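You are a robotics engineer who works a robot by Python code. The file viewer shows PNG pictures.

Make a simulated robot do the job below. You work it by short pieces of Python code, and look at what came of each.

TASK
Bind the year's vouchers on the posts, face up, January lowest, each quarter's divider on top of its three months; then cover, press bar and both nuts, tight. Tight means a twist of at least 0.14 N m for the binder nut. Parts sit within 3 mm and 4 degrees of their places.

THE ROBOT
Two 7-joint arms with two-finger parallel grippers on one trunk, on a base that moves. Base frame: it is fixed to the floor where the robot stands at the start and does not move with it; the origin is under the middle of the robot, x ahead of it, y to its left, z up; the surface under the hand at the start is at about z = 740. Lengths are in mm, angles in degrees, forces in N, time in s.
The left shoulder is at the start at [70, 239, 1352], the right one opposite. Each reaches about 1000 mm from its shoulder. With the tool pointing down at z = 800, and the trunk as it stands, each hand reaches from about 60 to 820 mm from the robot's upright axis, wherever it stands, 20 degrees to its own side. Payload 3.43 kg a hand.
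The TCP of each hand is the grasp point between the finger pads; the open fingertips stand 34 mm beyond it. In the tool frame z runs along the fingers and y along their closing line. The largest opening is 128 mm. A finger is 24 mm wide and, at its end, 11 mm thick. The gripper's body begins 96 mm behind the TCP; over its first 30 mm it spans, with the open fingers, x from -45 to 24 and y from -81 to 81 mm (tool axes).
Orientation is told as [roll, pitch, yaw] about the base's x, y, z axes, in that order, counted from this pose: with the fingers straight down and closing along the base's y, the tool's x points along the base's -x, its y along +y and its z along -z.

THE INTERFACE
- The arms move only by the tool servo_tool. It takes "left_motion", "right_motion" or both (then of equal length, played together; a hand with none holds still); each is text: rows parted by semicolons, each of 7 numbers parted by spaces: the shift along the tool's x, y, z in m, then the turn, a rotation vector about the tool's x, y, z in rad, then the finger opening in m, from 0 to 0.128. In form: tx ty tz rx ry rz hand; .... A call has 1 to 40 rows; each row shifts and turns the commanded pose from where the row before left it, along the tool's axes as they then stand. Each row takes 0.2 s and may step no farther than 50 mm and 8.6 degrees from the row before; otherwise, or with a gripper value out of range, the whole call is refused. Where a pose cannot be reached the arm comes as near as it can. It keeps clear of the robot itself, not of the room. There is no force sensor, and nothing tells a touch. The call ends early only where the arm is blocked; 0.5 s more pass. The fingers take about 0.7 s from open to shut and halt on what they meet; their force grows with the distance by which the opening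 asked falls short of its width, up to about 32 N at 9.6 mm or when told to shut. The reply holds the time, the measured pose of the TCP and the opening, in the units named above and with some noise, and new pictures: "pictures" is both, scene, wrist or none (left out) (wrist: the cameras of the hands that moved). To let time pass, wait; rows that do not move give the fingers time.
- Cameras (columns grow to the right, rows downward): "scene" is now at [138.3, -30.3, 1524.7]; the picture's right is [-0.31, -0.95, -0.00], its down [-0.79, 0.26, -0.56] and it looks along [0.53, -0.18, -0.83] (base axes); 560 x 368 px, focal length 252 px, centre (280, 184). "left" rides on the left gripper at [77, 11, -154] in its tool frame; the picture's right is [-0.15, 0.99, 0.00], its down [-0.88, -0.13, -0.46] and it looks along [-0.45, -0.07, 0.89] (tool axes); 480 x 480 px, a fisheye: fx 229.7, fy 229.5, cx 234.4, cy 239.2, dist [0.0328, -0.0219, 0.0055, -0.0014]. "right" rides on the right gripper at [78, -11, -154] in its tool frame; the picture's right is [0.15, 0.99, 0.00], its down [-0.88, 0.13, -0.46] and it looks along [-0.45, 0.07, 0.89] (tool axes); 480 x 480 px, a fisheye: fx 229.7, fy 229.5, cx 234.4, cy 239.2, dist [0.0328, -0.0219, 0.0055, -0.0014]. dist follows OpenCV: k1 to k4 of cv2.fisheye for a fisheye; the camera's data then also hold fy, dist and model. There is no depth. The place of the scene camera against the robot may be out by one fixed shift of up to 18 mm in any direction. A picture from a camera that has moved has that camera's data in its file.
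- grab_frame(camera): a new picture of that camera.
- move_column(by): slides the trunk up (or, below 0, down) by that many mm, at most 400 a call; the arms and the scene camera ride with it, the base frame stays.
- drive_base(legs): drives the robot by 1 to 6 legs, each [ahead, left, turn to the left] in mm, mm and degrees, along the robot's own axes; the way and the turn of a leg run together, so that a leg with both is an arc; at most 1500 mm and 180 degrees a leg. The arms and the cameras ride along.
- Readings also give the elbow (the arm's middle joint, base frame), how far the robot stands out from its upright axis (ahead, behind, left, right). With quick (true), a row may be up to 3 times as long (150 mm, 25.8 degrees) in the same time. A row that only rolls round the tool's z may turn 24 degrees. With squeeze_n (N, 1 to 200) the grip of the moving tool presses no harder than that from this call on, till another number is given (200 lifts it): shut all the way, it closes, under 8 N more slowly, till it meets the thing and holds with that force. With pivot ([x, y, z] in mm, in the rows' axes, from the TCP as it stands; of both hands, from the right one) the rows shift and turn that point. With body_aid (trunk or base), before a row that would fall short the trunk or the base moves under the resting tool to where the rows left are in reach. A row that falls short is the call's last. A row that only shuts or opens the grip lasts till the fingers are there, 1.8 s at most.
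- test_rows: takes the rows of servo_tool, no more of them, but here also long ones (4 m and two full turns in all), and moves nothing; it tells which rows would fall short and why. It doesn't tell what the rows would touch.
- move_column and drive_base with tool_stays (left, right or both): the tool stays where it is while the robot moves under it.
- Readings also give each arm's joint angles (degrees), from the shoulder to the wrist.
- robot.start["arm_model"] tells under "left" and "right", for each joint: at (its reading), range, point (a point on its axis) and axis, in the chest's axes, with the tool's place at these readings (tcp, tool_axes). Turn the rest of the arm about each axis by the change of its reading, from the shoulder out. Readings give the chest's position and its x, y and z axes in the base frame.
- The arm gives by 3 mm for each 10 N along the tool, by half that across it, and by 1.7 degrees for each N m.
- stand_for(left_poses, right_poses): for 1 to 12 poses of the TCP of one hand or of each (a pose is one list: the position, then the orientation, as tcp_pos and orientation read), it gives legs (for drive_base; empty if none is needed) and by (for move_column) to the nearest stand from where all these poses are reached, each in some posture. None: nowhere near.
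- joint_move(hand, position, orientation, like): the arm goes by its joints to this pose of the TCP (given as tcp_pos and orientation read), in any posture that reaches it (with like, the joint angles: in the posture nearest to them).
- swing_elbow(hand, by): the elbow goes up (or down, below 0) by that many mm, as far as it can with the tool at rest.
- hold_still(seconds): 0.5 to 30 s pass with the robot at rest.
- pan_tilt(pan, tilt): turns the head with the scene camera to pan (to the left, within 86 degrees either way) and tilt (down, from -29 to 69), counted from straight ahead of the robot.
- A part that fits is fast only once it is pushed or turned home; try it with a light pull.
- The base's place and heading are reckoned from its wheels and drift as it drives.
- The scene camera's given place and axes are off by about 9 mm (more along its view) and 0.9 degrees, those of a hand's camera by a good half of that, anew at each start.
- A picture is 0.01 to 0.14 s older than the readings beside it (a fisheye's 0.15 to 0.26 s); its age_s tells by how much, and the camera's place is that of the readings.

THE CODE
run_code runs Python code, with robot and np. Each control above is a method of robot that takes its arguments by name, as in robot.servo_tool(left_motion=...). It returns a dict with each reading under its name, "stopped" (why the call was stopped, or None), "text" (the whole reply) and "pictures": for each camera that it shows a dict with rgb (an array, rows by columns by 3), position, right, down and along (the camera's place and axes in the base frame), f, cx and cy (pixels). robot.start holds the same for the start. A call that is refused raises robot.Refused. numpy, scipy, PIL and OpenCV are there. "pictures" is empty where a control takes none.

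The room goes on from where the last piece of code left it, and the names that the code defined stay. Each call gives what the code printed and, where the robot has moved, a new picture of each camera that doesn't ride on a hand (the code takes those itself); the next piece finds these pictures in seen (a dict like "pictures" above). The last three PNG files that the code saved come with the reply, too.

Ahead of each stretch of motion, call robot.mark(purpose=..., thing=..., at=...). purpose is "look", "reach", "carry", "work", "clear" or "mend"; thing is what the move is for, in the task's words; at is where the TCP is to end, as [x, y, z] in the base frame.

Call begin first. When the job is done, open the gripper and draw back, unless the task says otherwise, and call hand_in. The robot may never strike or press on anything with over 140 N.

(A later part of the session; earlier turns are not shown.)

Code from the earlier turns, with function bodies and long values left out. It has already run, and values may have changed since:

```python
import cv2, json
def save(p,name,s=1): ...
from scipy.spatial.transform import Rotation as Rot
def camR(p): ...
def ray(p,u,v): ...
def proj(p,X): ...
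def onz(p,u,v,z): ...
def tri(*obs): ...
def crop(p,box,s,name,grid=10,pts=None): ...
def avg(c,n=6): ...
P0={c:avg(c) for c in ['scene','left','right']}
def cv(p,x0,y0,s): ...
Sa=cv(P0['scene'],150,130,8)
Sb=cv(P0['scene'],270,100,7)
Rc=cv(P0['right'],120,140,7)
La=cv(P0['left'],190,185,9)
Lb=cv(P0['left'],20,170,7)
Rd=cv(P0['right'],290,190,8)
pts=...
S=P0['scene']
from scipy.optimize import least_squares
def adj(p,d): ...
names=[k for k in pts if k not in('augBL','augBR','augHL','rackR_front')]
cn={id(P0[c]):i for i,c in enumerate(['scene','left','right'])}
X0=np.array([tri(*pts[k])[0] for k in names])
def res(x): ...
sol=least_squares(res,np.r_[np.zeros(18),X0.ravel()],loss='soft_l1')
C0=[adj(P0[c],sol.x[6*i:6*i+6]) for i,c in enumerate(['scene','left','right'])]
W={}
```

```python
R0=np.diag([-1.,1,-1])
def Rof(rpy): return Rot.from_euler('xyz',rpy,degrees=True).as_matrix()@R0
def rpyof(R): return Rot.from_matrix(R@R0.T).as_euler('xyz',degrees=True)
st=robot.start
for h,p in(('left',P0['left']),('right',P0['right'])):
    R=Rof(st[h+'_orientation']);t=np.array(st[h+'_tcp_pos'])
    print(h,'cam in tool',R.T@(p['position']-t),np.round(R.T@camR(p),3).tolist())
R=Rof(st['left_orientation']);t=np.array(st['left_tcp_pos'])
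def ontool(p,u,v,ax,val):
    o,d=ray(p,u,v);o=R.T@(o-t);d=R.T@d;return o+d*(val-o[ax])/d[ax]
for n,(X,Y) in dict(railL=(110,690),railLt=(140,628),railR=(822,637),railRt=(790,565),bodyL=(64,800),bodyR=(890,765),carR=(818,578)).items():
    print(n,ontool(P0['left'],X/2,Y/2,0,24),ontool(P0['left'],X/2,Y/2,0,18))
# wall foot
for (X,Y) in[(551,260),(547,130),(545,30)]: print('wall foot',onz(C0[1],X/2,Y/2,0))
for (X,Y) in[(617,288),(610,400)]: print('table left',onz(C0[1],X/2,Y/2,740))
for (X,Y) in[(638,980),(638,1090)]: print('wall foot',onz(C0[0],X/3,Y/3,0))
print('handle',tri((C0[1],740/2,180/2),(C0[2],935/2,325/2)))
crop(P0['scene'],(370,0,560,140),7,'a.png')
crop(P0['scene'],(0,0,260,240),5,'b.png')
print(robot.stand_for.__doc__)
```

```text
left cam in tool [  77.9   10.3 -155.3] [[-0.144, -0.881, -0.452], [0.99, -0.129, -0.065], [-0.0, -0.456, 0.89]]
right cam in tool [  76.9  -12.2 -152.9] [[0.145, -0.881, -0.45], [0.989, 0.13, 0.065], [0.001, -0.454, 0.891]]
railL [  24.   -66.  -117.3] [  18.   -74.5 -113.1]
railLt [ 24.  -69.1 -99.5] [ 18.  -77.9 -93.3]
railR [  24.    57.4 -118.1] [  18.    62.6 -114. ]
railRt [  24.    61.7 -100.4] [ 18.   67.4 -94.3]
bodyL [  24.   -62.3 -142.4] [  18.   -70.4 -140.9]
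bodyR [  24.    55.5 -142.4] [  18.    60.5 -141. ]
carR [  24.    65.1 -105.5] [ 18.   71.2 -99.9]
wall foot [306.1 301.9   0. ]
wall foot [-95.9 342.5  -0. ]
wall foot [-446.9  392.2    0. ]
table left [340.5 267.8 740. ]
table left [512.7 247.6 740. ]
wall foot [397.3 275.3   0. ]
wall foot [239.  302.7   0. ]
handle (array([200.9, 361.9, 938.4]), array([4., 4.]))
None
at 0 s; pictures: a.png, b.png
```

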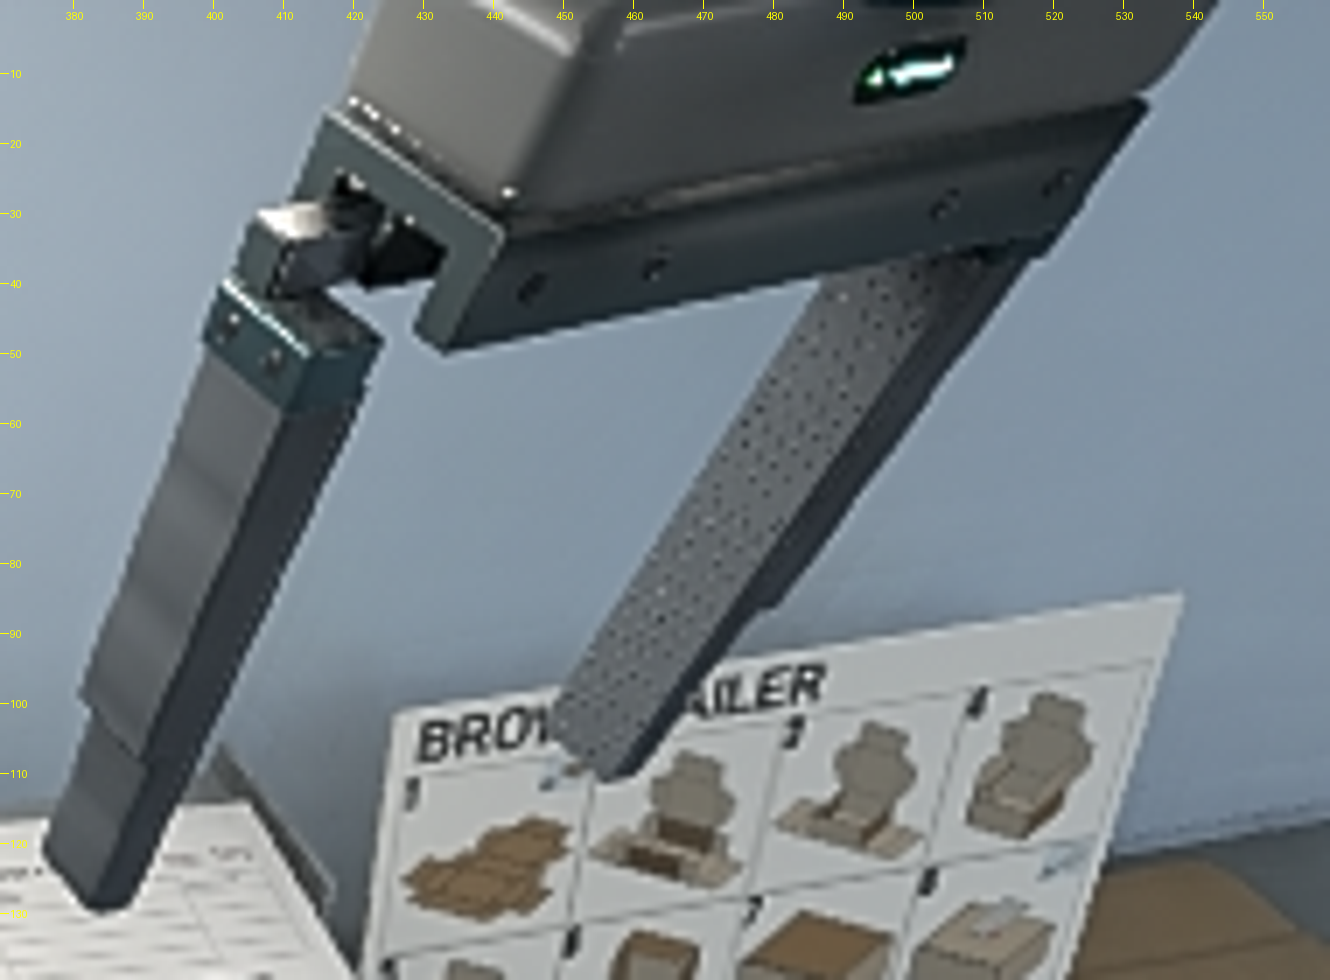

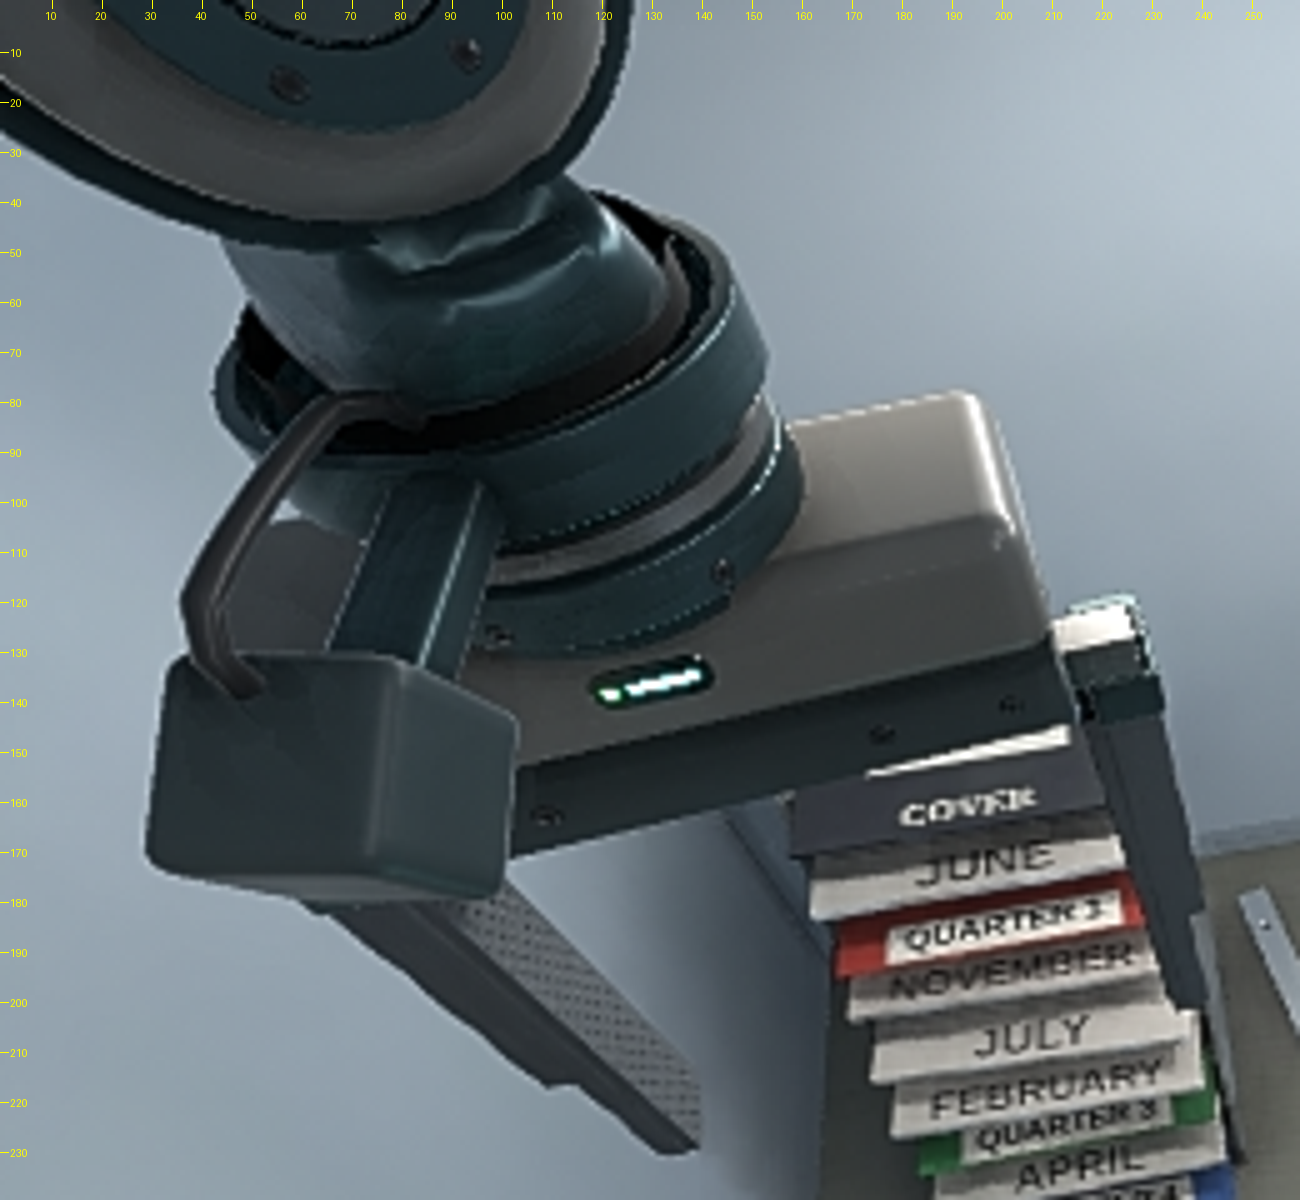

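```python
AM=robot.start['arm_model']
def fk(h,q):
    m=AM[h];R=np.eye(3);t=np.zeros(3);ps=[];axs=[]
    for i in range(7):
        p=np.array(m['point'][i]);a=np.array(m['axis'][i]);a=a/np.linalg.norm(a)
        ps.append(R@p+t);axs.append(R@a)
        Ri=Rot.from_rotvec(a*np.radians(q[i]-m['at'][i])).as_matrix()
        t=R@(p-Ri@p)+t;R=R@Ri
    T=np.array(m['tool_axes']).T;u,_,vt=np.linalg.svd(T);T=u@vt
    return R@np.array(m['tcp'])+t,R@T,np.array(ps),np.array(axs)
def ik(h,p,R,q0,chest,reg=None,it=60):
    q=np.array(q0,float);rg=np.array(AM[h]['range']);p=np.asarray(p)-chest
    for _ in range(it):
        t,Rt,ps,axs=fk(h,q)
        e=np.r_[(p-t)/300,Rot.from_matrix(R@Rt.T).as_rotvec()]
        J=np.r_[np.cross(axs,t-ps).T/300,axs.T]
        Jp=J.T@np.linalg.inv(J@J.T+1e-3*np.eye(6));dq=Jp@e
        if reg is not None: dq+=(np.eye(7)-np.linalg.pinv(J)@J)@np.radians(reg-q)*.2
        n=np.abs(dq).max(); dq*=min(1,.3/max(n,1e-9))
        q=np.clip(q+np.degrees(dq),rg[:,0],rg[:,1])
        if np.linalg.norm(e)<1e-4 and n<2e-3:break
    t,Rt,ps,axs=fk(h,q)
    return q,np.linalg.norm(p-t)+300*np.linalg.norm(Rot.from_matrix(R@Rt.T).as_rotvec()),ps+chest
for h in AM:
    t,R_,ps,_=fk(h,[0,0,0,0,0,0,0]);print(h,t,ps,R_)
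def Rh(yaw,pitch,yup=False):
    # fingers level, pointing along yaw, pitched down by pitch, closing line upright
    B=np.array([[0,1,0],[0,0,1],[1,0,0]],float).T if yup else np.array([[0,-1,0],[0,0,-1],[1,0,0]],float).T
    return Rot.from_euler('ZY',[yaw,pitch],degrees=True).as_matrix()@B
print(np.linalg.det(Rh(0,0)),rpyof(Rh(-6,10)))
poses=[([408,-472,780],Rh(-6.5,16)),([310,-462,810],Rh(-6.5,10)),([495,-470,1012],Rh(-6.5,0)),([385,-241,865],Rh(-1.3,0)),([385,-241,810],Rh(-1.3,20)),([470,66,777],Rh(-6.5,16)),([370,77,810],Rh(-6.5,10)),([578,55,1043],Rh(-6.5,0)),([470,66,1043],Rh(-6.5,0))]
rg=np.array(AM['right']['range']);mid=rg.mean(1)
for bx,by,cz in[(-150,-200,1250),(-200,-150,1200),(-200,-200,1150),(-250,-150,1150),(-150,-150,1300)]:
    ch=np.array([bx,by,cz]);print(ch)
    q=np.array([-10,30,0,100,0,0,0.])
    for p,R_ in poses:
        q,e,ps=ik('right',p,R_,q,ch,reg=np.array([10,30,0,90,0,0,q[6]]));print('  ',p,q.round(),round(e,1),ps[3].round())
```

```text
left [   69.1   239.8 -1000.9] [[  66.3  165.5    0.3]
 [  66.3  241.6    0.2]
 [  66.7  241.4 -128.2]
 [ 100.2  240.9 -428.1]
 [  67.9  240.7 -536. ]
 [  68.5  240.3 -764.9]
 [  68.6  240.2 -819.9]] [[-1. -0.  0.]
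 [-0.  1. -0.]
 [-0. -0. -1.]]
right [   68.9  -238.9 -1000.1] [[  66.3 -161.1    0.8]
 [  66.3 -237.2    0.9]
 [  66.6 -237.4 -127.6]
 [ 100.1 -238.  -427.4]
 [  67.7 -238.1 -535.2]
 [  68.3 -238.5 -764.1]
 [  68.4 -238.6 -819.1]] [[-1.  0.  0.]
 [ 0.  1. -0.]
 [-0. -0. -1.]]
1.0 [-80.  -0.  84.]
[-150 -200 1250]
   [408, -472, 780] [-12.  19. -17. 112. -38. -36. -35.] 0.0 [-134. -566.  844.]
   [310, -462, 810] [-29.   2.  -2. 123. -32. -17. -57.] 0.0 [-259. -451.  859.]
   [495, -470, 1012] [  4.   9.  -7. 125. -18. -42. -66.] 0.0 [ -19. -503.  831.]
   [385, -241, 865] [-21. -23.  -9. 111. -27.  -2. -91.] 33.2 [-192. -266.  872.]
   [385, -241, 810] [-19. -23. -11. 113. -28. -27. -89.] 32.0 [-177. -265.  869.]
   [470, 66, 777] [  -4.  -23.   15.   90.  -26.    5. -142.] 764.9 [ -80. -278.  852.]
   [370, 77, 810] [ -18.  -23.  -16.   74.   29.   29. -169.] 418.3 [-173. -262.  869.]
   [578, 55, 1043] [  15.  -23.   13.  102.  -22.   -5. -162.] 849.8 [  49. -277.  875.]
   [470, 66, 1043] [ -15.  -23.  -12.  100.    1.    1. -164.] 591.0 [-153. -264.  864.]
[-200 -150 1200]
   [408, -472, 780] [ -3.  30. -19. 114. -27. -42. -34.] 0.0 [-123. -590.  822.]
   [310, -462, 810] [-21.  15.  -3. 126. -25. -30. -52.] 0.0 [-250. -497.  802.]
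   [495, -470, 1012] [ 14.  20.  -7. 121. -11. -47. -61.] 0.0 [  -2. -529.  817.]
   [385, -241, 865] [-11. -16. -11. 117. -32. -18. -77.] 0.0 [-180. -262.  793.]
   [385, -241, 810] [ -8. -14. -14. 118. -26. -44. -81.] 0.0 [-156. -275.  787.]
   [470, 66, 777] [ 22. -23. -43.  57. -73. -58. -12.] 90.4 [  33. -200.  852.]
   [370, 77, 810] [ 10. -23. -53.  72. -81. -65. -14.] 41.8 [ -44. -196.  827.]
   [578, 55, 1043] [ 43. -23. -41.  64. -65. -61. -26.] 87.1 [ 147. -201.  935.]
   [470, 66, 1043] [ 27. -23. -45.  82. -72. -64. -36.] 118.2 [  64. -199.  869.]
[-200 -200 1150]
   [408, -472, 780] [  1.  27. -23. 121. -25. -53. -39.] 0.0 [ -96. -620.  764.]
   [310, -462, 810] [-18.  11.  -9. 134. -26. -41. -58.] 0.0 [-230. -518.  740.]
   [495, -470, 1012] [ 20.  13. -10. 125. -13. -57. -67.] 0.0 [  41. -529.  769.]
   [385, -241, 865] [-10. -23. -16. 119. -36. -23. -82.] 0.0 [-171. -263.  760.]
   [385, -241, 810] [ -7. -23. -17. 121. -32. -48. -85.] 0.0 [-146. -265.  758.]
   [470, 66, 777] [ 26. -23. -45.  55. -71. -63. -16.] 184.4 [  55. -249.  814.]
   [370, 77, 810] [ 15. -23. -56.  69. -78. -70. -18.] 137.5 [ -19. -246.  784.]
   [578, 55, 1043] [ 51. -23. -43.  57. -61. -66. -25.] 176.1 [ 181. -250.  926.]
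   [470, 66, 1043] [ 35. -23. -48.  77. -69. -71. -36.] 197.6 [ 108. -248.  850.]
[-250 -150 1150]
   [408, -472, 780] [  7.  33. -23. 113. -19. -49. -36.] 0.0 [-109. -609.  790.]
   [310, -462, 810] [-11.  20.  -7. 128. -20. -41. -53.] 0.0 [-229. -531.  748.]
   [495, -470, 1012] [ 25.  21. -10. 116.  -8. -52. -62.] 0.0 [  14. -534.  799.]
   [385, -241, 865] [ -1. -13. -14. 117. -32. -29. -75.] 0.0 [-160. -281.  735.]
   [385, -241, 810] [  2. -12. -15. 118. -25. -53. -80.] 0.0 [-133. -287.  736.]
   [470, 66, 777] [ 29. -23. -39.  56. -69. -57. -18.] 122.1 [  24. -202.  824.]
   [370, 77, 810] [ 16. -23. -49.  73. -76. -64. -21.] 75.2 [ -54. -198.  788.]
   [578, 55, 1043] [ 53. -23. -38.  55. -60. -59. -25.] 107.0 [ 142. -202.  942.]
   [470, 66, 1043] [ 38. -23. -42.  77. -65. -66. -38.] 132.2 [  73. -200.  862.]
[-150 -150 1300]
   [408, -472, 780] [-13.  18. -10. 103. -40. -23. -31.] 0.0 [-145. -515.  895.]
   [310, -462, 810] [-28.   4.   4. 113. -29.  -7. -55.] 0.0 [-254. -419.  908.]
   [495, -470, 1012] [  0.  13.  -2. 119. -16. -31. -63.] 0.0 [ -50. -485.  884.]
   [385, -241, 865] [-19. -20.  -4. 106. -23.   3. -87.] 0.0 [-186. -239.  911.]
   [385, -241, 810] [-18. -20.  -6. 109. -21. -22. -90.] 0.0 [-174. -240.  908.]
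   [470, 66, 777] [  -2.  -23.   18.   82.  -14.    9. -142.] 645.7 [ -66. -230.  902.]
   [370, 77, 810] [ -15.  -23.  -13.   71.   27.   31. -161.] 341.6 [-154. -214.  914.]
   [578, 55, 1043] [  12.  -23.   13.   97.  -12.   -3. -157.] 702.7 [  33. -227.  920.]
   [470, 66, 1043] [ -12.  -23.   -9.   98.    5.    3. -161.] 506.2 [-135. -216.  910.]
at 0 s; pictures: none, as the robot has not moved
```

```python
import time
def rod(a,t):
    K=np.array([[0,-a[2],a[1]],[a[2],0,-a[0]],[-a[1],a[0],0]]);return np.eye(3)+np.sin(t)*K+(1-np.cos(t))*K@K
MD={h:(np.array(AM[h]['point']),np.array([np.array(a)/np.linalg.norm(a) for a in AM[h]['axis']]),np.array(AM[h]['at']),np.array(AM[h]['tcp']),Rot.from_matrix(np.array(AM[h]['tool_axes']).T).as_matrix()) for h in AM}
def fk(h,q):
    Pp,Aa,at,tc,T=MD[h];R=np.eye(3);t=np.zeros(3);ps=np.empty((7,3));axs=np.empty((7,3));d=np.radians(q-at)
    for i in range(7):
        p=Pp[i];ps[i]=R@p+t;axs[i]=R@Aa[i];Ri=rod(Aa[i],d[i]);t=R@(p-Ri@p)+t;R=R@Ri
    return R@tc+t,R@T,ps,axs
def Rz(a): return rod(np.array([0,0,1.]),np.radians(a))
def Ry(a): return rod(np.array([0,1.,0]),np.radians(a))
def Rx(a): return rod(np.array([1.,0,0]),np.radians(a))
def ikm(h,p,R,q0,chest,hd,it=50):
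    # null space pushes away from the limits
    q=np.array(q0,float);rg=np.array(AM[h]['range']);B=Rz(hd);p=B.T@(np.asarray(p)-chest);R=B.T@R
    for _ in range(it):
        t,Rt,ps,axs=fk(h,q)
        e=np.r_[(p-t)/300,cv2.Rodrigues(R@Rt.T)[0].ravel()]
        J=np.r_[np.cross(axs,t-ps).T/300,axs.T]
        Jp=J.T@np.linalg.inv(J@J.T+3e-4*np.eye(6));dq=Jp@e
        g=np.exp(-(q-rg[:,0])/25)-np.exp(-(rg[:,1]-q)/25)
        dq+=(np.eye(7)-Jp@J)@g*.5*(_<it-6)
        n=np.abs(dq).max(); dq*=min(1,.3/max(n,1e-9))
        q=np.clip(q+np.degrees(dq),rg[:,0],rg[:,1])
    t,Rt,ps,axs=fk(h,q)
    err=np.linalg.norm(p-t)+300*np.linalg.norm(cv2.Rodrigues(R@Rt.T)[0])
    return q,err,ps@B.T+chest,min((q-rg[:,0]).min(),(rg[:,1]-q).min())
def Rs(syaw,pitch,gy=0,yup=True):
    return Rz(syaw)@Ry(pitch)@Rz(gy)@Rh(0,0,yup)
def wposes(gR,gL):
    return [([408,-472,780],Rs(-6.5,15,gR)),([275,-456,810],Rs(-6.5,5,gR)),([495,-470,1012],Rs(-6.5,0,gR)),([360,-455,1012],Rs(-6.5,0,gR)),([385,-241,865],Rs(-1.3,0,gR)),([385,-241,810],Rs(-1.3,20,gR)),([470,66,777],Rs(-6.5,15,gL)),([335,80,810],Rs(-6.5,5,gL)),([578,55,1043],Rs(-6.5,0,gL)),([440,70,1043],Rs(-6.5,0,gL))]
def obs_pose(cam,pitch,yaw):
    R=Rz(yaw)@Ry(-pitch)@R0; return np.array(cam)-R@np.array([78,-11,-154.]),R
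t0=time.time()
for bx,by,hd,cz in[(-200,-350,0,1200),(-200,-400,0,1200),(-200,-400,10,1200),(-180,-420,10,1250),(-220,-400,10,1150),(-200,-350,-10,1200)]:
    ch=np.array([bx,by,cz]);print(ch,hd)
    q=np.array([0,30,0,110,0,0,0.]);out=[]
    for p,R_ in wposes(0,0):
        q,e,ps,m=ikm('left',p,R_,q,ch,hd);out.append((p,q.round(),round(e),round(m),ps[3].round()))
    for o in out:print('   ',*o)
    p,R_=obs_pose([470,-243,1020],30,20)
    q,e,ps,m=ikm('right',p,R_,[60,60,-50,60,0,60,0],ch,hd);print('  obs',p,q.round(),round(e),round(m),ps[3].round(),ps[5].round())
print(time.time()-t0)
```

```text
[-200 -350 1200] 0
    [408, -472, 780] [ 23.   0. -67.  91. -47. -67. -18.] 0 23 [  49. -136.  812.]
    [275, -456, 810] [  5.   3. -67. 106. -71. -65. -19.] 0 26 [ -82. -119.  774.]
    [495, -470, 1012] [ 43.  -0. -64.  99. -40. -72. -26.] 0 23 [ 168. -139.  896.]
    [360, -455, 1012] [ 24.  -3. -63. 119. -52. -76. -41.] 0 20 [  56. -160.  818.]
    [385, -241, 865] [ 11.  24. -52. 118. -57. -58. -17.] 0 26 [-37.  41. 809.]
    [385, -241, 810] [ 14.  24. -51. 120. -32. -69. -30.] 0 24 [-16.  41. 815.]
    [470, 66, 777] [ 11.  53. -36.  97. -32. -21.  -3.] 0 47 [-55. 220. 934.]
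    [335, 80, 810] [-22.  45.  -4. 112. -65. -12.  16.] 0 32 [-218.  191.  904.]
    [578, 55, 1043] [ 38.  56. -41. 102. -10. -27. -16.] 0 42 [  44.  236. 1014.]
    [440, 70, 1043] [ 12.  70. -25. 124. -22. -33.  -1.] 0 20 [ -72.  290. 1051.]
  obs [ 602.1 -183.2  925.6] [ 80.  -9. -81.  48.  57. -67.  40.] 0 14 [ 278. -486. 1133.] [ 491. -224. 1130.]
[-200 -400 1200] 0
    [408, -472, 780] [ 21.   6. -64.  98. -45. -65. -20.] 0 29 [  36. -143.  806.]
    [275, -456, 810] [  3.   9. -65. 111. -69. -63. -20.] 0 32 [ -94. -124.  774.]
    [495, -470, 1012] [ 40.   5. -61. 105. -38. -71. -28.] 0 28 [ 158. -147.  885.]
    [360, -455, 1012] [ 22.   3. -59. 125. -48. -75. -43.] 0 19 [  47. -168.  811.]
    [385, -241, 865] [  9.  30. -48. 120. -55. -55. -14.] 0 24 [-52.  34. 825.]
    [385, -241, 810] [ 13.  31. -49. 122. -29. -66. -27.] 0 22 [-26.  39. 834.]
    [470, 66, 777] [  8.  54. -30.  93. -33. -13.  -1.] 0 51 [-67. 178. 941.]
    [335, 80, 810] [-23.  40.   7. 107. -47.   1.  -4.] 0 37 [-232.  117.  886.]
    [578, 55, 1043] [ 37.  60. -40.  98. -11. -20. -13.] 0 46 [  27.  201. 1029.]
    [440, 70, 1043] [  2.  73. -15. 119. -25. -25.   4.] 0 25 [ -96.  248. 1066.]
  obs [ 602.1 -183.2  925.6] [ 80. -19. -78.  33.  56. -65.  35.] 0 4 [ 255. -466. 1139.] [ 491. -224. 1130.]
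[-200 -400 1200] 10
    [408, -472, 780] [ 25.  -0. -71.  91. -43. -61. -20.] 0 23 [  17. -152.  817.]
    [275, -456, 810] [  7.   5. -70. 107. -66. -59. -21.] 0 28 [-117. -136.  775.]
    [495, -470, 1012] [ 46.  -2. -70.  97. -35. -68. -23.] 0 21 [ 141. -143.  911.]
    [360, -455, 1012] [ 27.  -2. -67. 119. -45. -73. -40.] 0 21 [  35. -160.  827.]
    [385, -241, 865] [ 17.  24. -57. 115. -52. -52. -16.] 0 29 [-68.  20. 821.]
    [385, -241, 810] [ 21.  24. -58. 116. -26. -63. -29.] 0 28 [-42.  27. 833.]
    [470, 66, 777] [ 25.  46. -46.  86. -21. -11. -15.] 0 58 [-74. 165. 927.]
    [335, 80, 810] [ -7.  43. -12. 104. -36.  -2. -13.] 0 40 [-232.  133.  882.]
    [578, 55, 1043] [ 51.  47. -53.  90.  -6. -17. -21.] 0 54 [  22.  186. 1021.]
    [440, 70, 1043] [ 32.  61. -39. 113. -10. -23. -15.] 0 31 [-103.  234. 1022.]
  obs [ 602.1 -183.2  925.6] [ 80.  -1. -81.  55.  55. -70.  48.] 0 22 [ 316. -513. 1131.] [ 491. -224. 1130.]
[-180 -420 1250] 10
    [408, -472, 780] [ 20.   2. -70.  88. -50. -56. -15.] 0 25 [   4. -158.  852.]
    [275, -456, 810] [  4.   8. -71. 103. -73. -56. -12.] 0 31 [-124. -134.  823.]
    [495, -470, 1012] [ 39.   1. -69.  99. -41. -64. -22.] 0 24 [ 121. -148.  923.]
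    [360, -455, 1012] [ 20.   2. -67. 119. -50. -67. -37.] 0 25 [   5. -155.  852.]
    [385, -241, 865] [ 13.  27. -57. 110. -61. -48.  -6.] 0 34 [-81.  12. 869.]
    [385, -241, 810] [ 17.  27. -58. 112. -32. -57. -23.] 0 32 [-58.  20. 878.]
    [470, 66, 777] [ 18.  42. -37.  80. -36.  -3.  -7.] 0 64 [-76. 121. 945.]
    [335, 80, 810] [-10.  37.  -6.  96. -32.   9. -24.] 0 48 [-227.   78.  907.]
    [578, 55, 1043] [ 43.  47. -47.  88. -14. -12. -16.] 0 56 [  15.  162. 1039.]
    [440, 70, 1043] [ 20.  60. -32. 110. -21. -17.  -9.] 0 34 [-115.  204. 1044.]
  obs [ 602.1 -183.2  925.6] [ 75.  -3. -81.  54.  49. -69.  50.] 0 20 [ 324. -517. 1145.] [ 491. -224. 1130.]
[-220 -400 1150] 10
    [408, -472, 780] [ 30.  -1. -70.  95. -37. -65. -24.] 0 22 [  29. -149.  785.]
    [275, -456, 810] [ 10.   3. -69. 112. -59. -62. -29.] 0 26 [-108. -143.  730.]
    [495, -470, 1012] [ 53.  -3. -70.  97. -29. -71. -23.] 0 20 [ 156. -140.  905.]
    [360, -455, 1012] [ 35.  -4. -66. 120. -39. -79. -42.] 0 19 [  65. -164.  809.]
    [385, -241, 865] [ 22.  23. -56. 118. -43. -56. -23.] 0 26 [-54.  22. 783.]
    [385, -241, 810] [ 27.  24. -58. 119. -20. -69. -32.] 0 25 [-25.  31. 801.]
    [470, 66, 777] [ 32.  49. -50.  90.  -8. -15. -24.] 0 54 [-75. 182. 906.]
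    [335, 80, 810] [ -1.  51. -18. 108. -30.  -9. -13.] 0 36 [-228.  174.  870.]
    [578, 55, 1043] [ 58.  47. -56.  88.   6. -19. -28.] 0 56 [  25.  187. 1003.]
    [440, 70, 1043] [ 41.  62. -42. 113.   2. -26. -23.] 0 31 [-98. 238. 996.]
  obs [ 602.1 -183.2  925.6] [ 84.  -2. -80.  49.  59. -71.  43.] 0 21 [ 297. -500. 1115.] [ 491. -224. 1130.]
[-200 -350 1200] -10
    [408, -472, 780] [ 19.   6. -59.  98. -49. -70. -19.] 0 29 [  64. -132.  800.]
    [275, -456, 810] [  2.   6. -61. 110. -73. -69. -19.] 0 29 [ -60. -112.  772.]
    [495, -470, 1012] [ 37.   7. -55. 107. -42. -74. -31.] 0 30 [ 178. -148.  868.]
    [360, -455, 1012] [ 20.   1. -55. 125. -55. -78. -45.] 0 19 [  65. -169.  803.]
    [385, -241, 865] [  2.  29. -43. 123. -59. -61. -16.] 0 21 [-22.  52. 814.]
    [385, -241, 810] [  5.  29. -42. 125. -35. -71. -28.] 0 19 [ -3.  49. 817.]
    [470, 66, 777] [ -9.  59. -20. 102. -44. -24.  13.] 0 42 [-35. 233. 968.]
    [335, 80, 810] [-36.  34.  16. 114. -78.  -5.  26.] 0 30 [-227.  152.  899.]
    [578, 55, 1043] [ 16.  68. -23. 108. -18. -29.  -3.] 0 36 [  51.  251. 1046.]
    [440, 70, 1043] [-23.  55.  21. 128.   1. -28. -34.] 0 16 [-92. 239. 970.]
  obs [ 602.1 -183.2  925.6] [ 80. -23. -77.  24.  59. -61.  25.] 121 0 [ 230. -467. 1143.] [ 520. -294. 1123.]
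1.9178252220153809
at 0 s; pictures: none, as the robot has not moved
```

```python
def swivel(h,p,R,q0,chest,hd,step=4,n=60):
    rg=np.array(AM[h]['range']);B=Rz(hd);pp=B.T@(np.asarray(p)-chest);RR=B.T@R;out=[]
    for sg in(1,-1):
        q=np.array(q0,float);prev=None;o=[]
        for k in range(n):
            for _ in range(3):
                t,Rt,ps,axs=fk(h,q);e=np.r_[(pp-t)/300,cv2.Rodrigues(RR@Rt.T)[0].ravel()]
                J=np.r_[np.cross(axs,t-ps).T/300,axs.T];q=q+np.degrees(np.linalg.pinv(J)@e)
            m=min((q-rg[:,0]).min(),(rg[:,1]-q).min())
            if m<0:break
            o.append((q.copy(),m,ps@B.T+chest))
            nv=np.linalg.svd(J)[2][-1]
            if prev is None: nv*=sg*np.sign(nv[2])
            elif nv@prev<0: nv=-nv
            prev=nv;q=q+step*nv
        out=o[::-1]+out if sg==1 else out+o[1:]
    return out
for bx,by,hd,cz in[(-160,-380,15,1280),(-150,-350,12,1280),(-170,-380,20,1260)]:
    ch=np.array([bx,by,cz]);print(ch,hd)
    q=np.array([0,30,-50,110,0,0,0.]);out=[]
    for p,R_ in wposes(0,0):
        q,e,ps,m=ikm('left',p,R_,q,ch,hd);out.append((p,q.round(),round(e),round(m),ps[3].round()))
    for o in out:print('   ',*o)
    p,R_=obs_pose([480,-243,1020],25,20)
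    q,e,ps,m=ikm('right',p,R_,[60,60,-50,60,0,60,0],ch,hd);print('  obs',p,q.round(),round(e),round(m),ps[3].round(),ps[5].round())
    for q,m,ps in swivel('right',p,R_,q,ch,hd)[::5]: print('        ',q.round(),round(m),ps[3].round())
```

```text
[-160 -380 1280] 15
    [408, -472, 780] [ 19.  -6. -75.  78. -56. -53.  -9.] 0 17 [   1. -163.  883.]
    [275, -456, 810] [  3.   2. -75.  93. -79. -54.  -6.] 0 25 [-126. -136.  852.]
    [495, -470, 1012] [ 36.  -7. -74.  91. -47. -61. -18.] 0 16 [ 111. -147.  946.]
    [360, -455, 1012] [ 17.  -3. -73. 111. -56. -63. -33.] 0 20 [ -11. -150.  877.]
    [385, -241, 865] [ 13.  20. -63. 104. -67. -48.  -3.] 0 40 [-82.  11. 882.]
    [385, -241, 810] [ 16.  20. -64. 106. -37. -55. -23.] 0 38 [-62.  16. 888.]
    [470, 66, 777] [ 20.  35. -41.  78. -43.  -4.  -6.] 0 58 [-75. 128. 947.]
    [335, 80, 810] [ -7.  32. -13.  95. -34.   9. -27.] 0 49 [-226.   81.  912.]
    [578, 55, 1043] [ 42.  39. -50.  89. -19. -15. -17.] 0 55 [  19.  177. 1037.]
    [440, 70, 1043] [ 25.  53. -41. 112. -24. -20. -11.] 0 32 [-108.  223. 1039.]
  obs [ 603.8 -186.2  913.4] [ 72.  10. -82.  67.  52. -72.  55.] 0 33 [ 371. -527. 1154.] [ 510. -220. 1127.]
         [ 45. -22.   1.  67. -19. -88.   3.] 1 [ 218. -357. 1025.]
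         [ 46. -15. -11.  67.  -8. -90.  12.] 8 [ 242. -394. 1018.]
         [ 48.  -9. -23.  67.   3. -90.  20.] 14 [ 267. -431. 1021.]
         [ 51.  -3. -35.  67.  15. -89.  29.] 20 [ 294. -464. 1035.]
         [ 56.   2. -48.  67.  26. -86.  37.] 25 [ 319. -491. 1059.]
         [ 61.   6. -61.  67.  36. -81.  44.] 29 [ 342. -512. 1091.]
         [ 68.   9. -74.  67.  46. -76.  51.] 32 [ 362. -524. 1129.]
         [ 75.  10. -88.  67.  56. -69.  57.] 33 [ 376. -528. 1171.]
         [  82.   10. -101.   67.   65.  -62.   61.] 33 [ 384. -522. 1214.]
         [  88.    8. -115.   67.   74.  -53.   65.] 31 [ 386. -507. 1256.]
         [  94.    4. -128.   67.   84.  -45.   67.] 19 [ 381. -484. 1295.]
         [  99.   -1. -140.   67.   95.  -36.   67.] 7 [ 370. -456. 1326.]
[-150 -350 1280] 12
    [408, -472, 780] [ 18.  -7. -75.  77. -58. -56.  -8.] 0 16 [  17. -154.  882.]
    [275, -456, 810] [  1.   0. -76.  91. -81. -58.  -5.] 0 23 [-109. -127.  852.]
    [495, -470, 1012] [ 35.  -8. -73.  90. -49. -64. -19.] 0 15 [ 126. -141.  942.]
    [360, -455, 1012] [ 16.  -5. -73. 110. -60. -65. -33.] 0 18 [   1. -145.  875.]
    [385, -241, 865] [ 11.  19. -63. 105. -69. -51.  -5.] 0 39 [-66.  25. 875.]
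    [385, -241, 810] [ 13.  18. -63. 108. -40. -58. -23.] 0 36 [-48.  28. 879.]
    [470, 66, 777] [ 16.  38. -42.  85. -49. -10.   2.] 0 59 [-67. 166. 950.]
    [335, 80, 810] [-13.  29.  -8. 100. -43.   8. -21.] 0 44 [-228.   88.  905.]
    [578, 55, 1043] [ 38.  42. -48.  96. -22. -21. -15.] 0 48 [  30.  209. 1032.]
    [440, 70, 1043] [ 20.  55. -39. 117. -28. -26.  -8.] 0 27 [ -93.  255. 1042.]
  obs [ 603.8 -186.2  913.4] [ 72.  10. -83.  70.  52. -72.  55.] 0 33 [ 373. -528. 1154.] [ 510. -220. 1127.]
         [ 43. -22.  -2.  70. -17. -90.   2.] 1 [ 218. -347. 1014.]
         [ 44. -15. -14.  70.  -6. -92.  11.] 8 [ 242. -387. 1007.]
         [ 46.  -8. -25.  70.   5. -92.  20.] 15 [ 268. -426. 1012.]
         [ 50.  -2. -37.  70.  16. -90.  28.] 21 [ 294. -461. 1028.]
         [ 55.   3. -49.  70.  27. -87.  37.] 26 [ 320. -490. 1054.]
         [ 61.   7. -62.  70.  37. -82.  45.] 30 [ 344. -512. 1088.]
         [ 68.  10. -75.  70.  47. -76.  51.] 33 [ 363. -525. 1128.]
         [ 75.  11. -89.  70.  56. -69.  57.] 34 [ 378. -528. 1172.]
         [  82.   10. -102.   70.   65.  -61.   62.] 33 [ 387. -522. 1218.]
         [  89.    8. -116.   70.   74.  -53.   66.] 31 [ 389. -506. 1262.]
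         [  95.    4. -129.   70.   83.  -44.   69.] 18 [ 384. -481. 1302.]
         [ 101.   -1. -141.   70.   94.  -35.   69.] 6 [ 373. -449. 1335.]
[-170 -380 1260] 20
    [408, -472, 780] [ 20.  -9. -77.  77. -53. -52. -12.] 0 14 [ -12. -170.  871.]
    [275, -456, 810] [  4.   0. -77.  94. -75. -52. -10.] 0 23 [-143. -146.  833.]
    [495, -470, 1012] [ 40. -12. -77.  87. -43. -60. -18.] 0 11 [ 104. -150.  948.]
    [360, -455, 1012] [ 21.  -7. -75. 110. -52. -63. -34.] 0 16 [ -13. -155.  869.]
    [385, -241, 865] [ 17.  16. -66. 103. -62. -46.  -7.] 0 39 [-91.   3. 864.]
    [385, -241, 810] [ 21.  16. -67. 105. -33. -55. -26.] 0 39 [-69.  10. 873.]
    [470, 66, 777] [ 29.  33. -51.  76. -32.  -5. -14.] 0 56 [-76. 134. 941.]
    [335, 80, 810] [  2.  34. -23.  95. -33.   5. -25.] 0 49 [-230.  100.  900.]
    [578, 55, 1043] [ 50.  33. -57.  84. -16. -14. -18.] 0 56 [  17.  171. 1036.]
    [440, 70, 1043] [ 36.  48. -50. 109. -17. -21. -16.] 0 35 [-109.  221. 1027.]
  obs [ 603.8 -186.2  913.4] [ 74.  17. -82.  72.  54. -73.  57.] 0 40 [ 386. -534. 1149.] [ 510. -220. 1127.]
         [ 46. -22.  10.  72. -24. -91.  -2.] 1 [ 213. -330. 1007.]
         [ 46. -15.  -2.  72. -13. -94.   7.] 8 [ 237. -369.  995.]
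         [ 47.  -7. -14.  72.  -2. -95.  16.] 16 [ 263. -408.  994.]
         [ 49.  -1. -26.  72.  10. -94.  25.] 21 [ 290. -445. 1004.]
         [ 53.   5. -38.  72.  21. -92.  33.] 23 [ 317. -478. 1024.]
         [ 58.  11. -50.  72.  31. -88.  41.] 27 [ 342. -504. 1053.]
         [ 64.  14. -63.  72.  41. -83.  49.] 32 [ 363. -523. 1090.]
         [ 71.  17. -77.  72.  50. -76.  55.] 39 [ 380. -533. 1132.]
         [ 78.  18. -91.  72.  59. -69.  60.] 41 [ 392. -533. 1176.]
         [  85.   17. -104.   72.   67.  -61.   65.] 40 [ 398. -525. 1221.]
         [  92.   14. -118.   72.   76.  -53.   68.] 29 [ 397. -508. 1264.]
         [  98.   10. -131.   72.   85.  -44.   70.] 16 [ 390. -483. 1304.]
         [ 103.    5. -144.   72.   96.  -35.   70.] 3 [ 376. -451. 1335.]
at 0 s; pictures: none, as the robot has not moved
```

```python
def show(r,keys=None):
    for k in ['stopped','time','left_tcp_pos','left_orientation','left_opening','left_joint angles','left_elbow','right_tcp_pos','right_orientation','right_opening','right_joint angles','right_elbow','robot x, y, heading','chest position','head pan, tilt']:
        if k in r and (keys is None or any(s in k for s in keys+['stopped','time'])): print(k,r[k],end='; ')
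    print()
robot.mark(purpose='reach',thing='January voucher',at=[435,-470,847])
r=robot.drive_base(legs=[[-216,-377,11.7]]);show(r)
if r['stopped'] is None:
    r=robot.move_column(by=-95);show(r)
P1={c:avg(c) for c in ['scene','left','right']}
save(P1['scene'],'s.png',2.5);save(P1['left'],'l.png',2);save(P1['right'],'r.png',2)
```

```text
stopped None; time 3.1; left_tcp_pos [167.1, -275.2, 1254.4]; left_orientation [0.2, 0.0, 11.5]; left_opening 127.9; left_joint angles [160.4, 2.4, -137.9, 133.7, -25.9, 35.8, -118.6]; left_elbow [11.9, -113.7, 1746.9]; right_tcp_pos [279.3, -651.3, 1284.1]; right_orientation [0.2, 0.1, 11.5]; right_opening 128.2; right_joint angles [88.5, 65.6, -54.0, 132.7, -65.4, 115.1, -107.5]; right_elbow [212.5, -943.2, 1365.5]; robot x, y, heading [-172.7, -390.3, 11.5]; chest position [-171.1, -393.3, 1352.8]; head pan, tilt [-18.3, 55.8]; 
stopped None; time 5.0; left_tcp_pos [167.1, -274.6, 1159.9]; left_orientation [0.1, 0.1, 11.5]; left_opening 127.9; left_joint angles [160.3, 2.3, -138.0, 133.8, -26.1, 35.5, -118.4]; left_elbow [11.7, -115.1, 1656.1]; right_tcp_pos [279.4, -650.7, 1189.3]; right_orientation [0.1, 0.1, 11.5]; right_opening 128.2; right_joint angles [88.2, 65.6, -54.0, 132.8, -65.6, 115.0, -107.6]; right_elbow [218.6, -947.6, 1273.9]; robot x, y, heading [-172.6, -390.2, 11.5]; chest position [-169.9, -392.6, 1258.9]; head pan, tilt [-18.3, 55.8];
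at 5 s; pictures: scene, s.png, l.png, r.png
```

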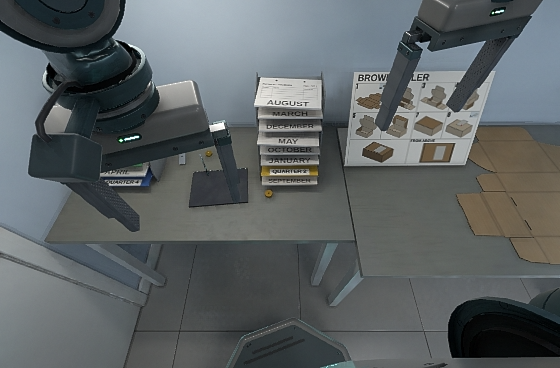

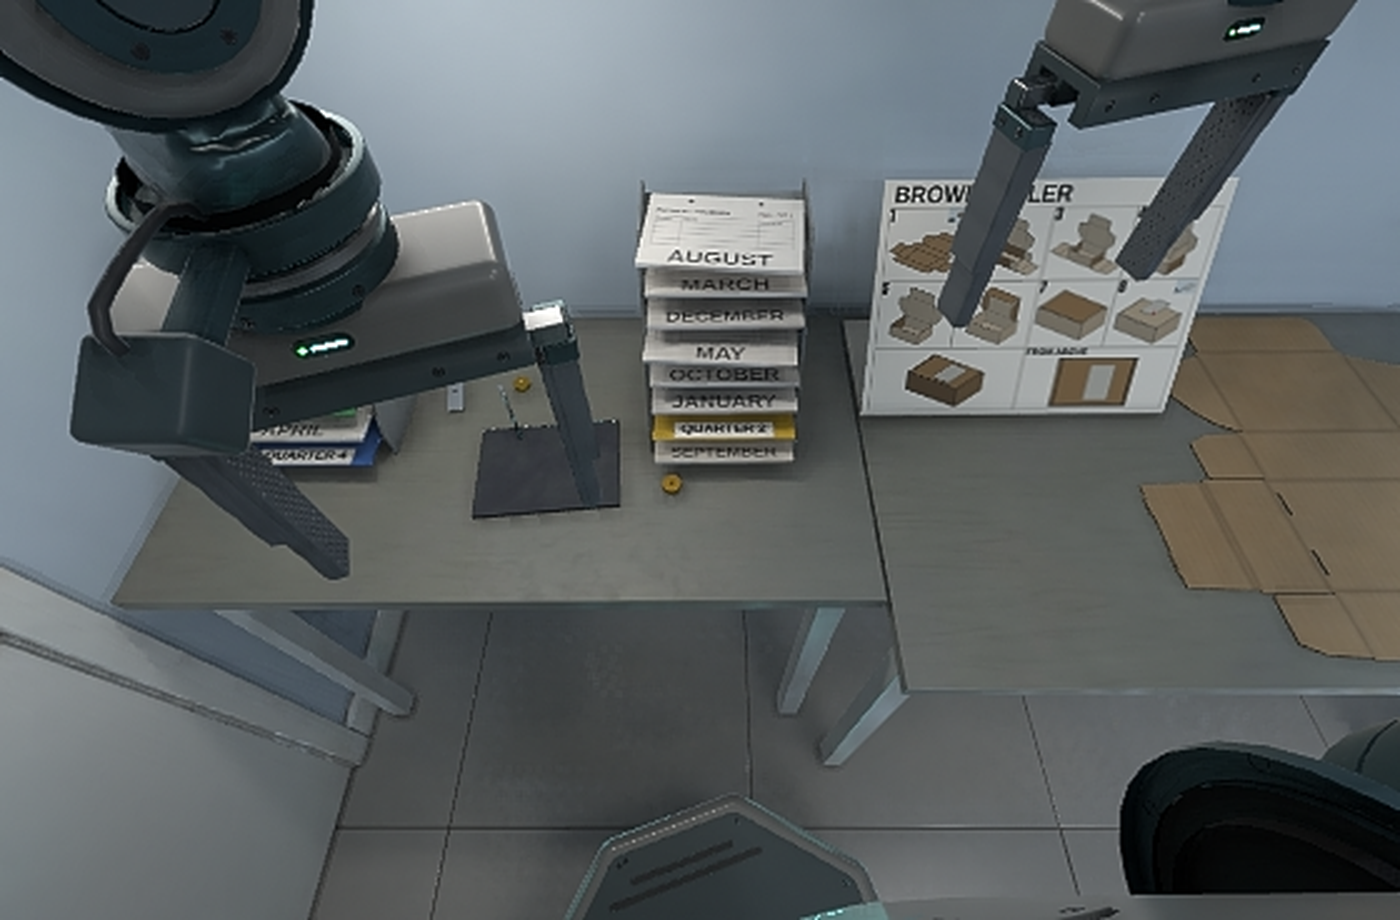

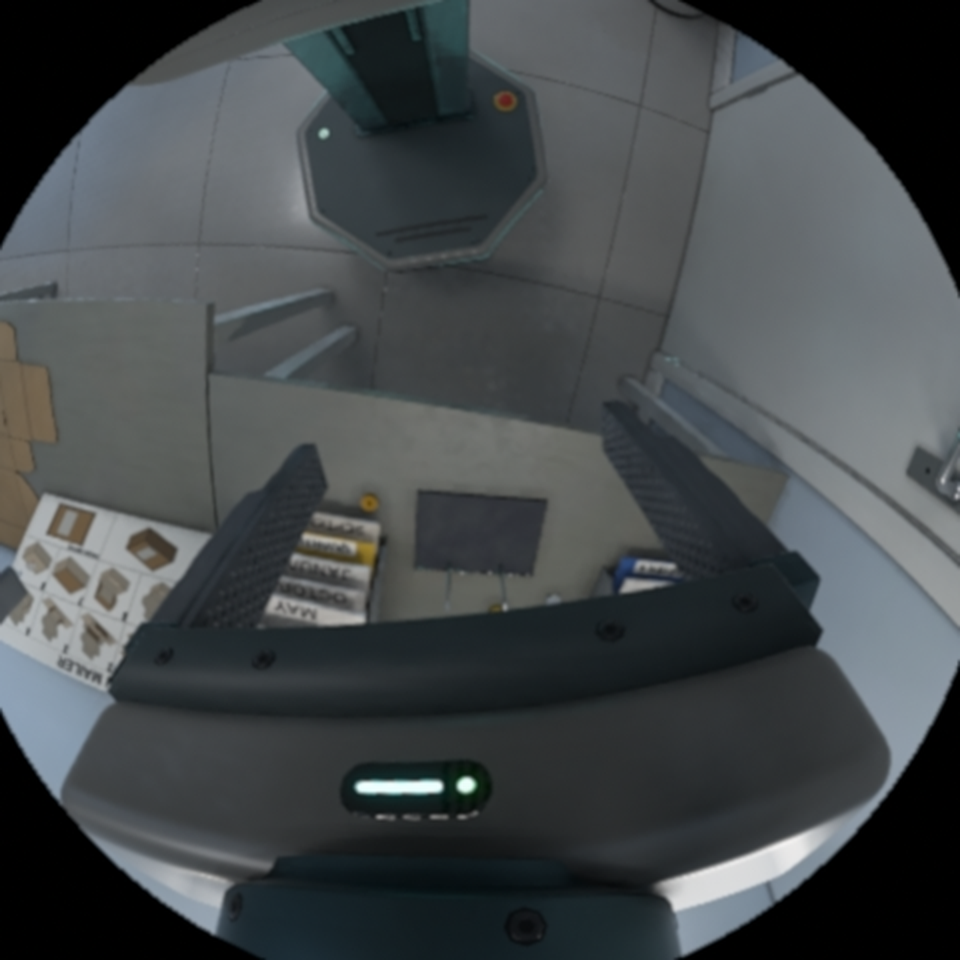

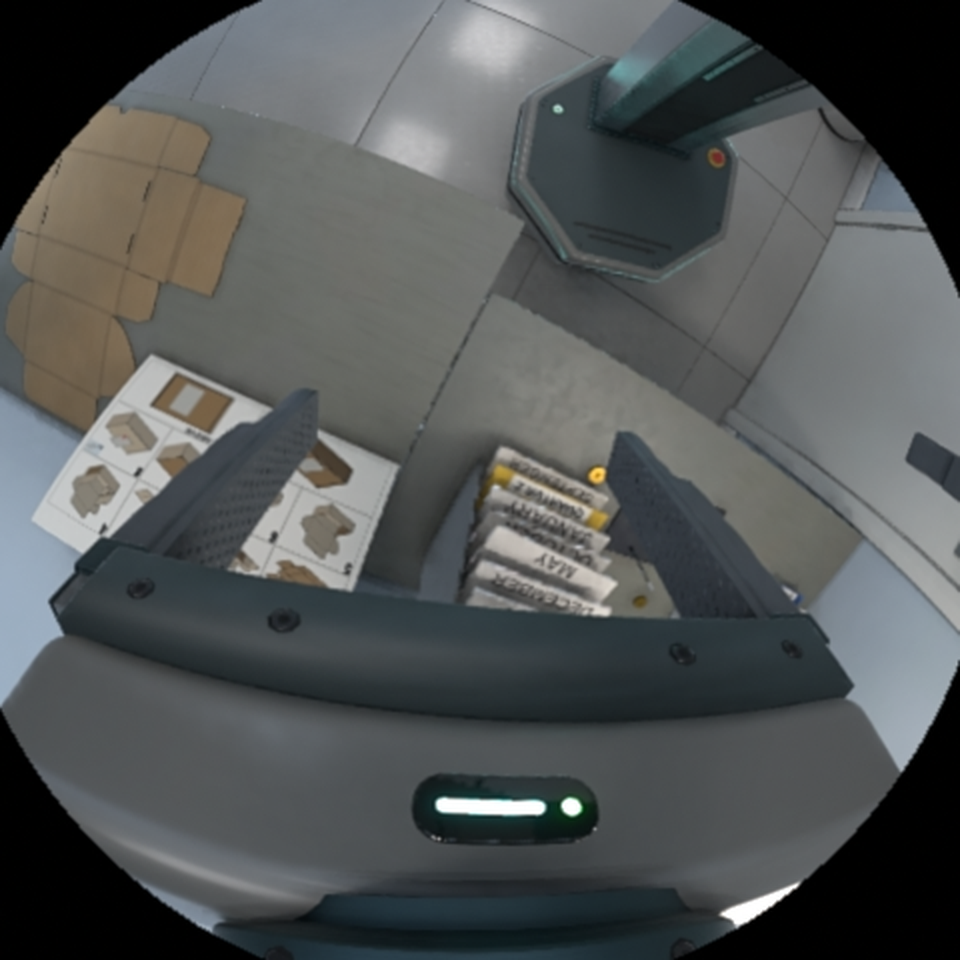

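```python
CAL={c:sol.x[6*i:6*i+6].copy() for i,c in enumerate(['scene','left','right'])}
Wp=np.array([v for k,v in W.items() if k not in('augBL','augBR','augHL')])
crop(P1['scene'],(90,60,350,220),5,'a.png',pts=proj(adj(P1['scene'],CAL['scene']),Wp))
crop(P1['left'],(130,230,350,320),6,'b.png',pts=proj(adj(P1['left'],CAL['left']),Wp))
crop(P1['right'],(210,210,350,320),8,'c.png',pts=proj(adj(P1['right'],CAL['right']),Wp))
rs=[robot.grab_frame(camera='left') for _ in range(10)]
print(rs[0].keys(),rs[0]['text'])
print(np.array([r['pictures']['left']['position'] for r in rs]).std(0))
if 'left_tcp_pos' in rs[0]:
    print(np.array([r['left_tcp_pos']+r['left_orientation'] for r in rs]))
```

```text
dict_keys(['stopped', 'text', 'taken', 'pictures']) taken
[0. 0. 0.]
at 5 s; pictures: a.png, b.png, c.png
```

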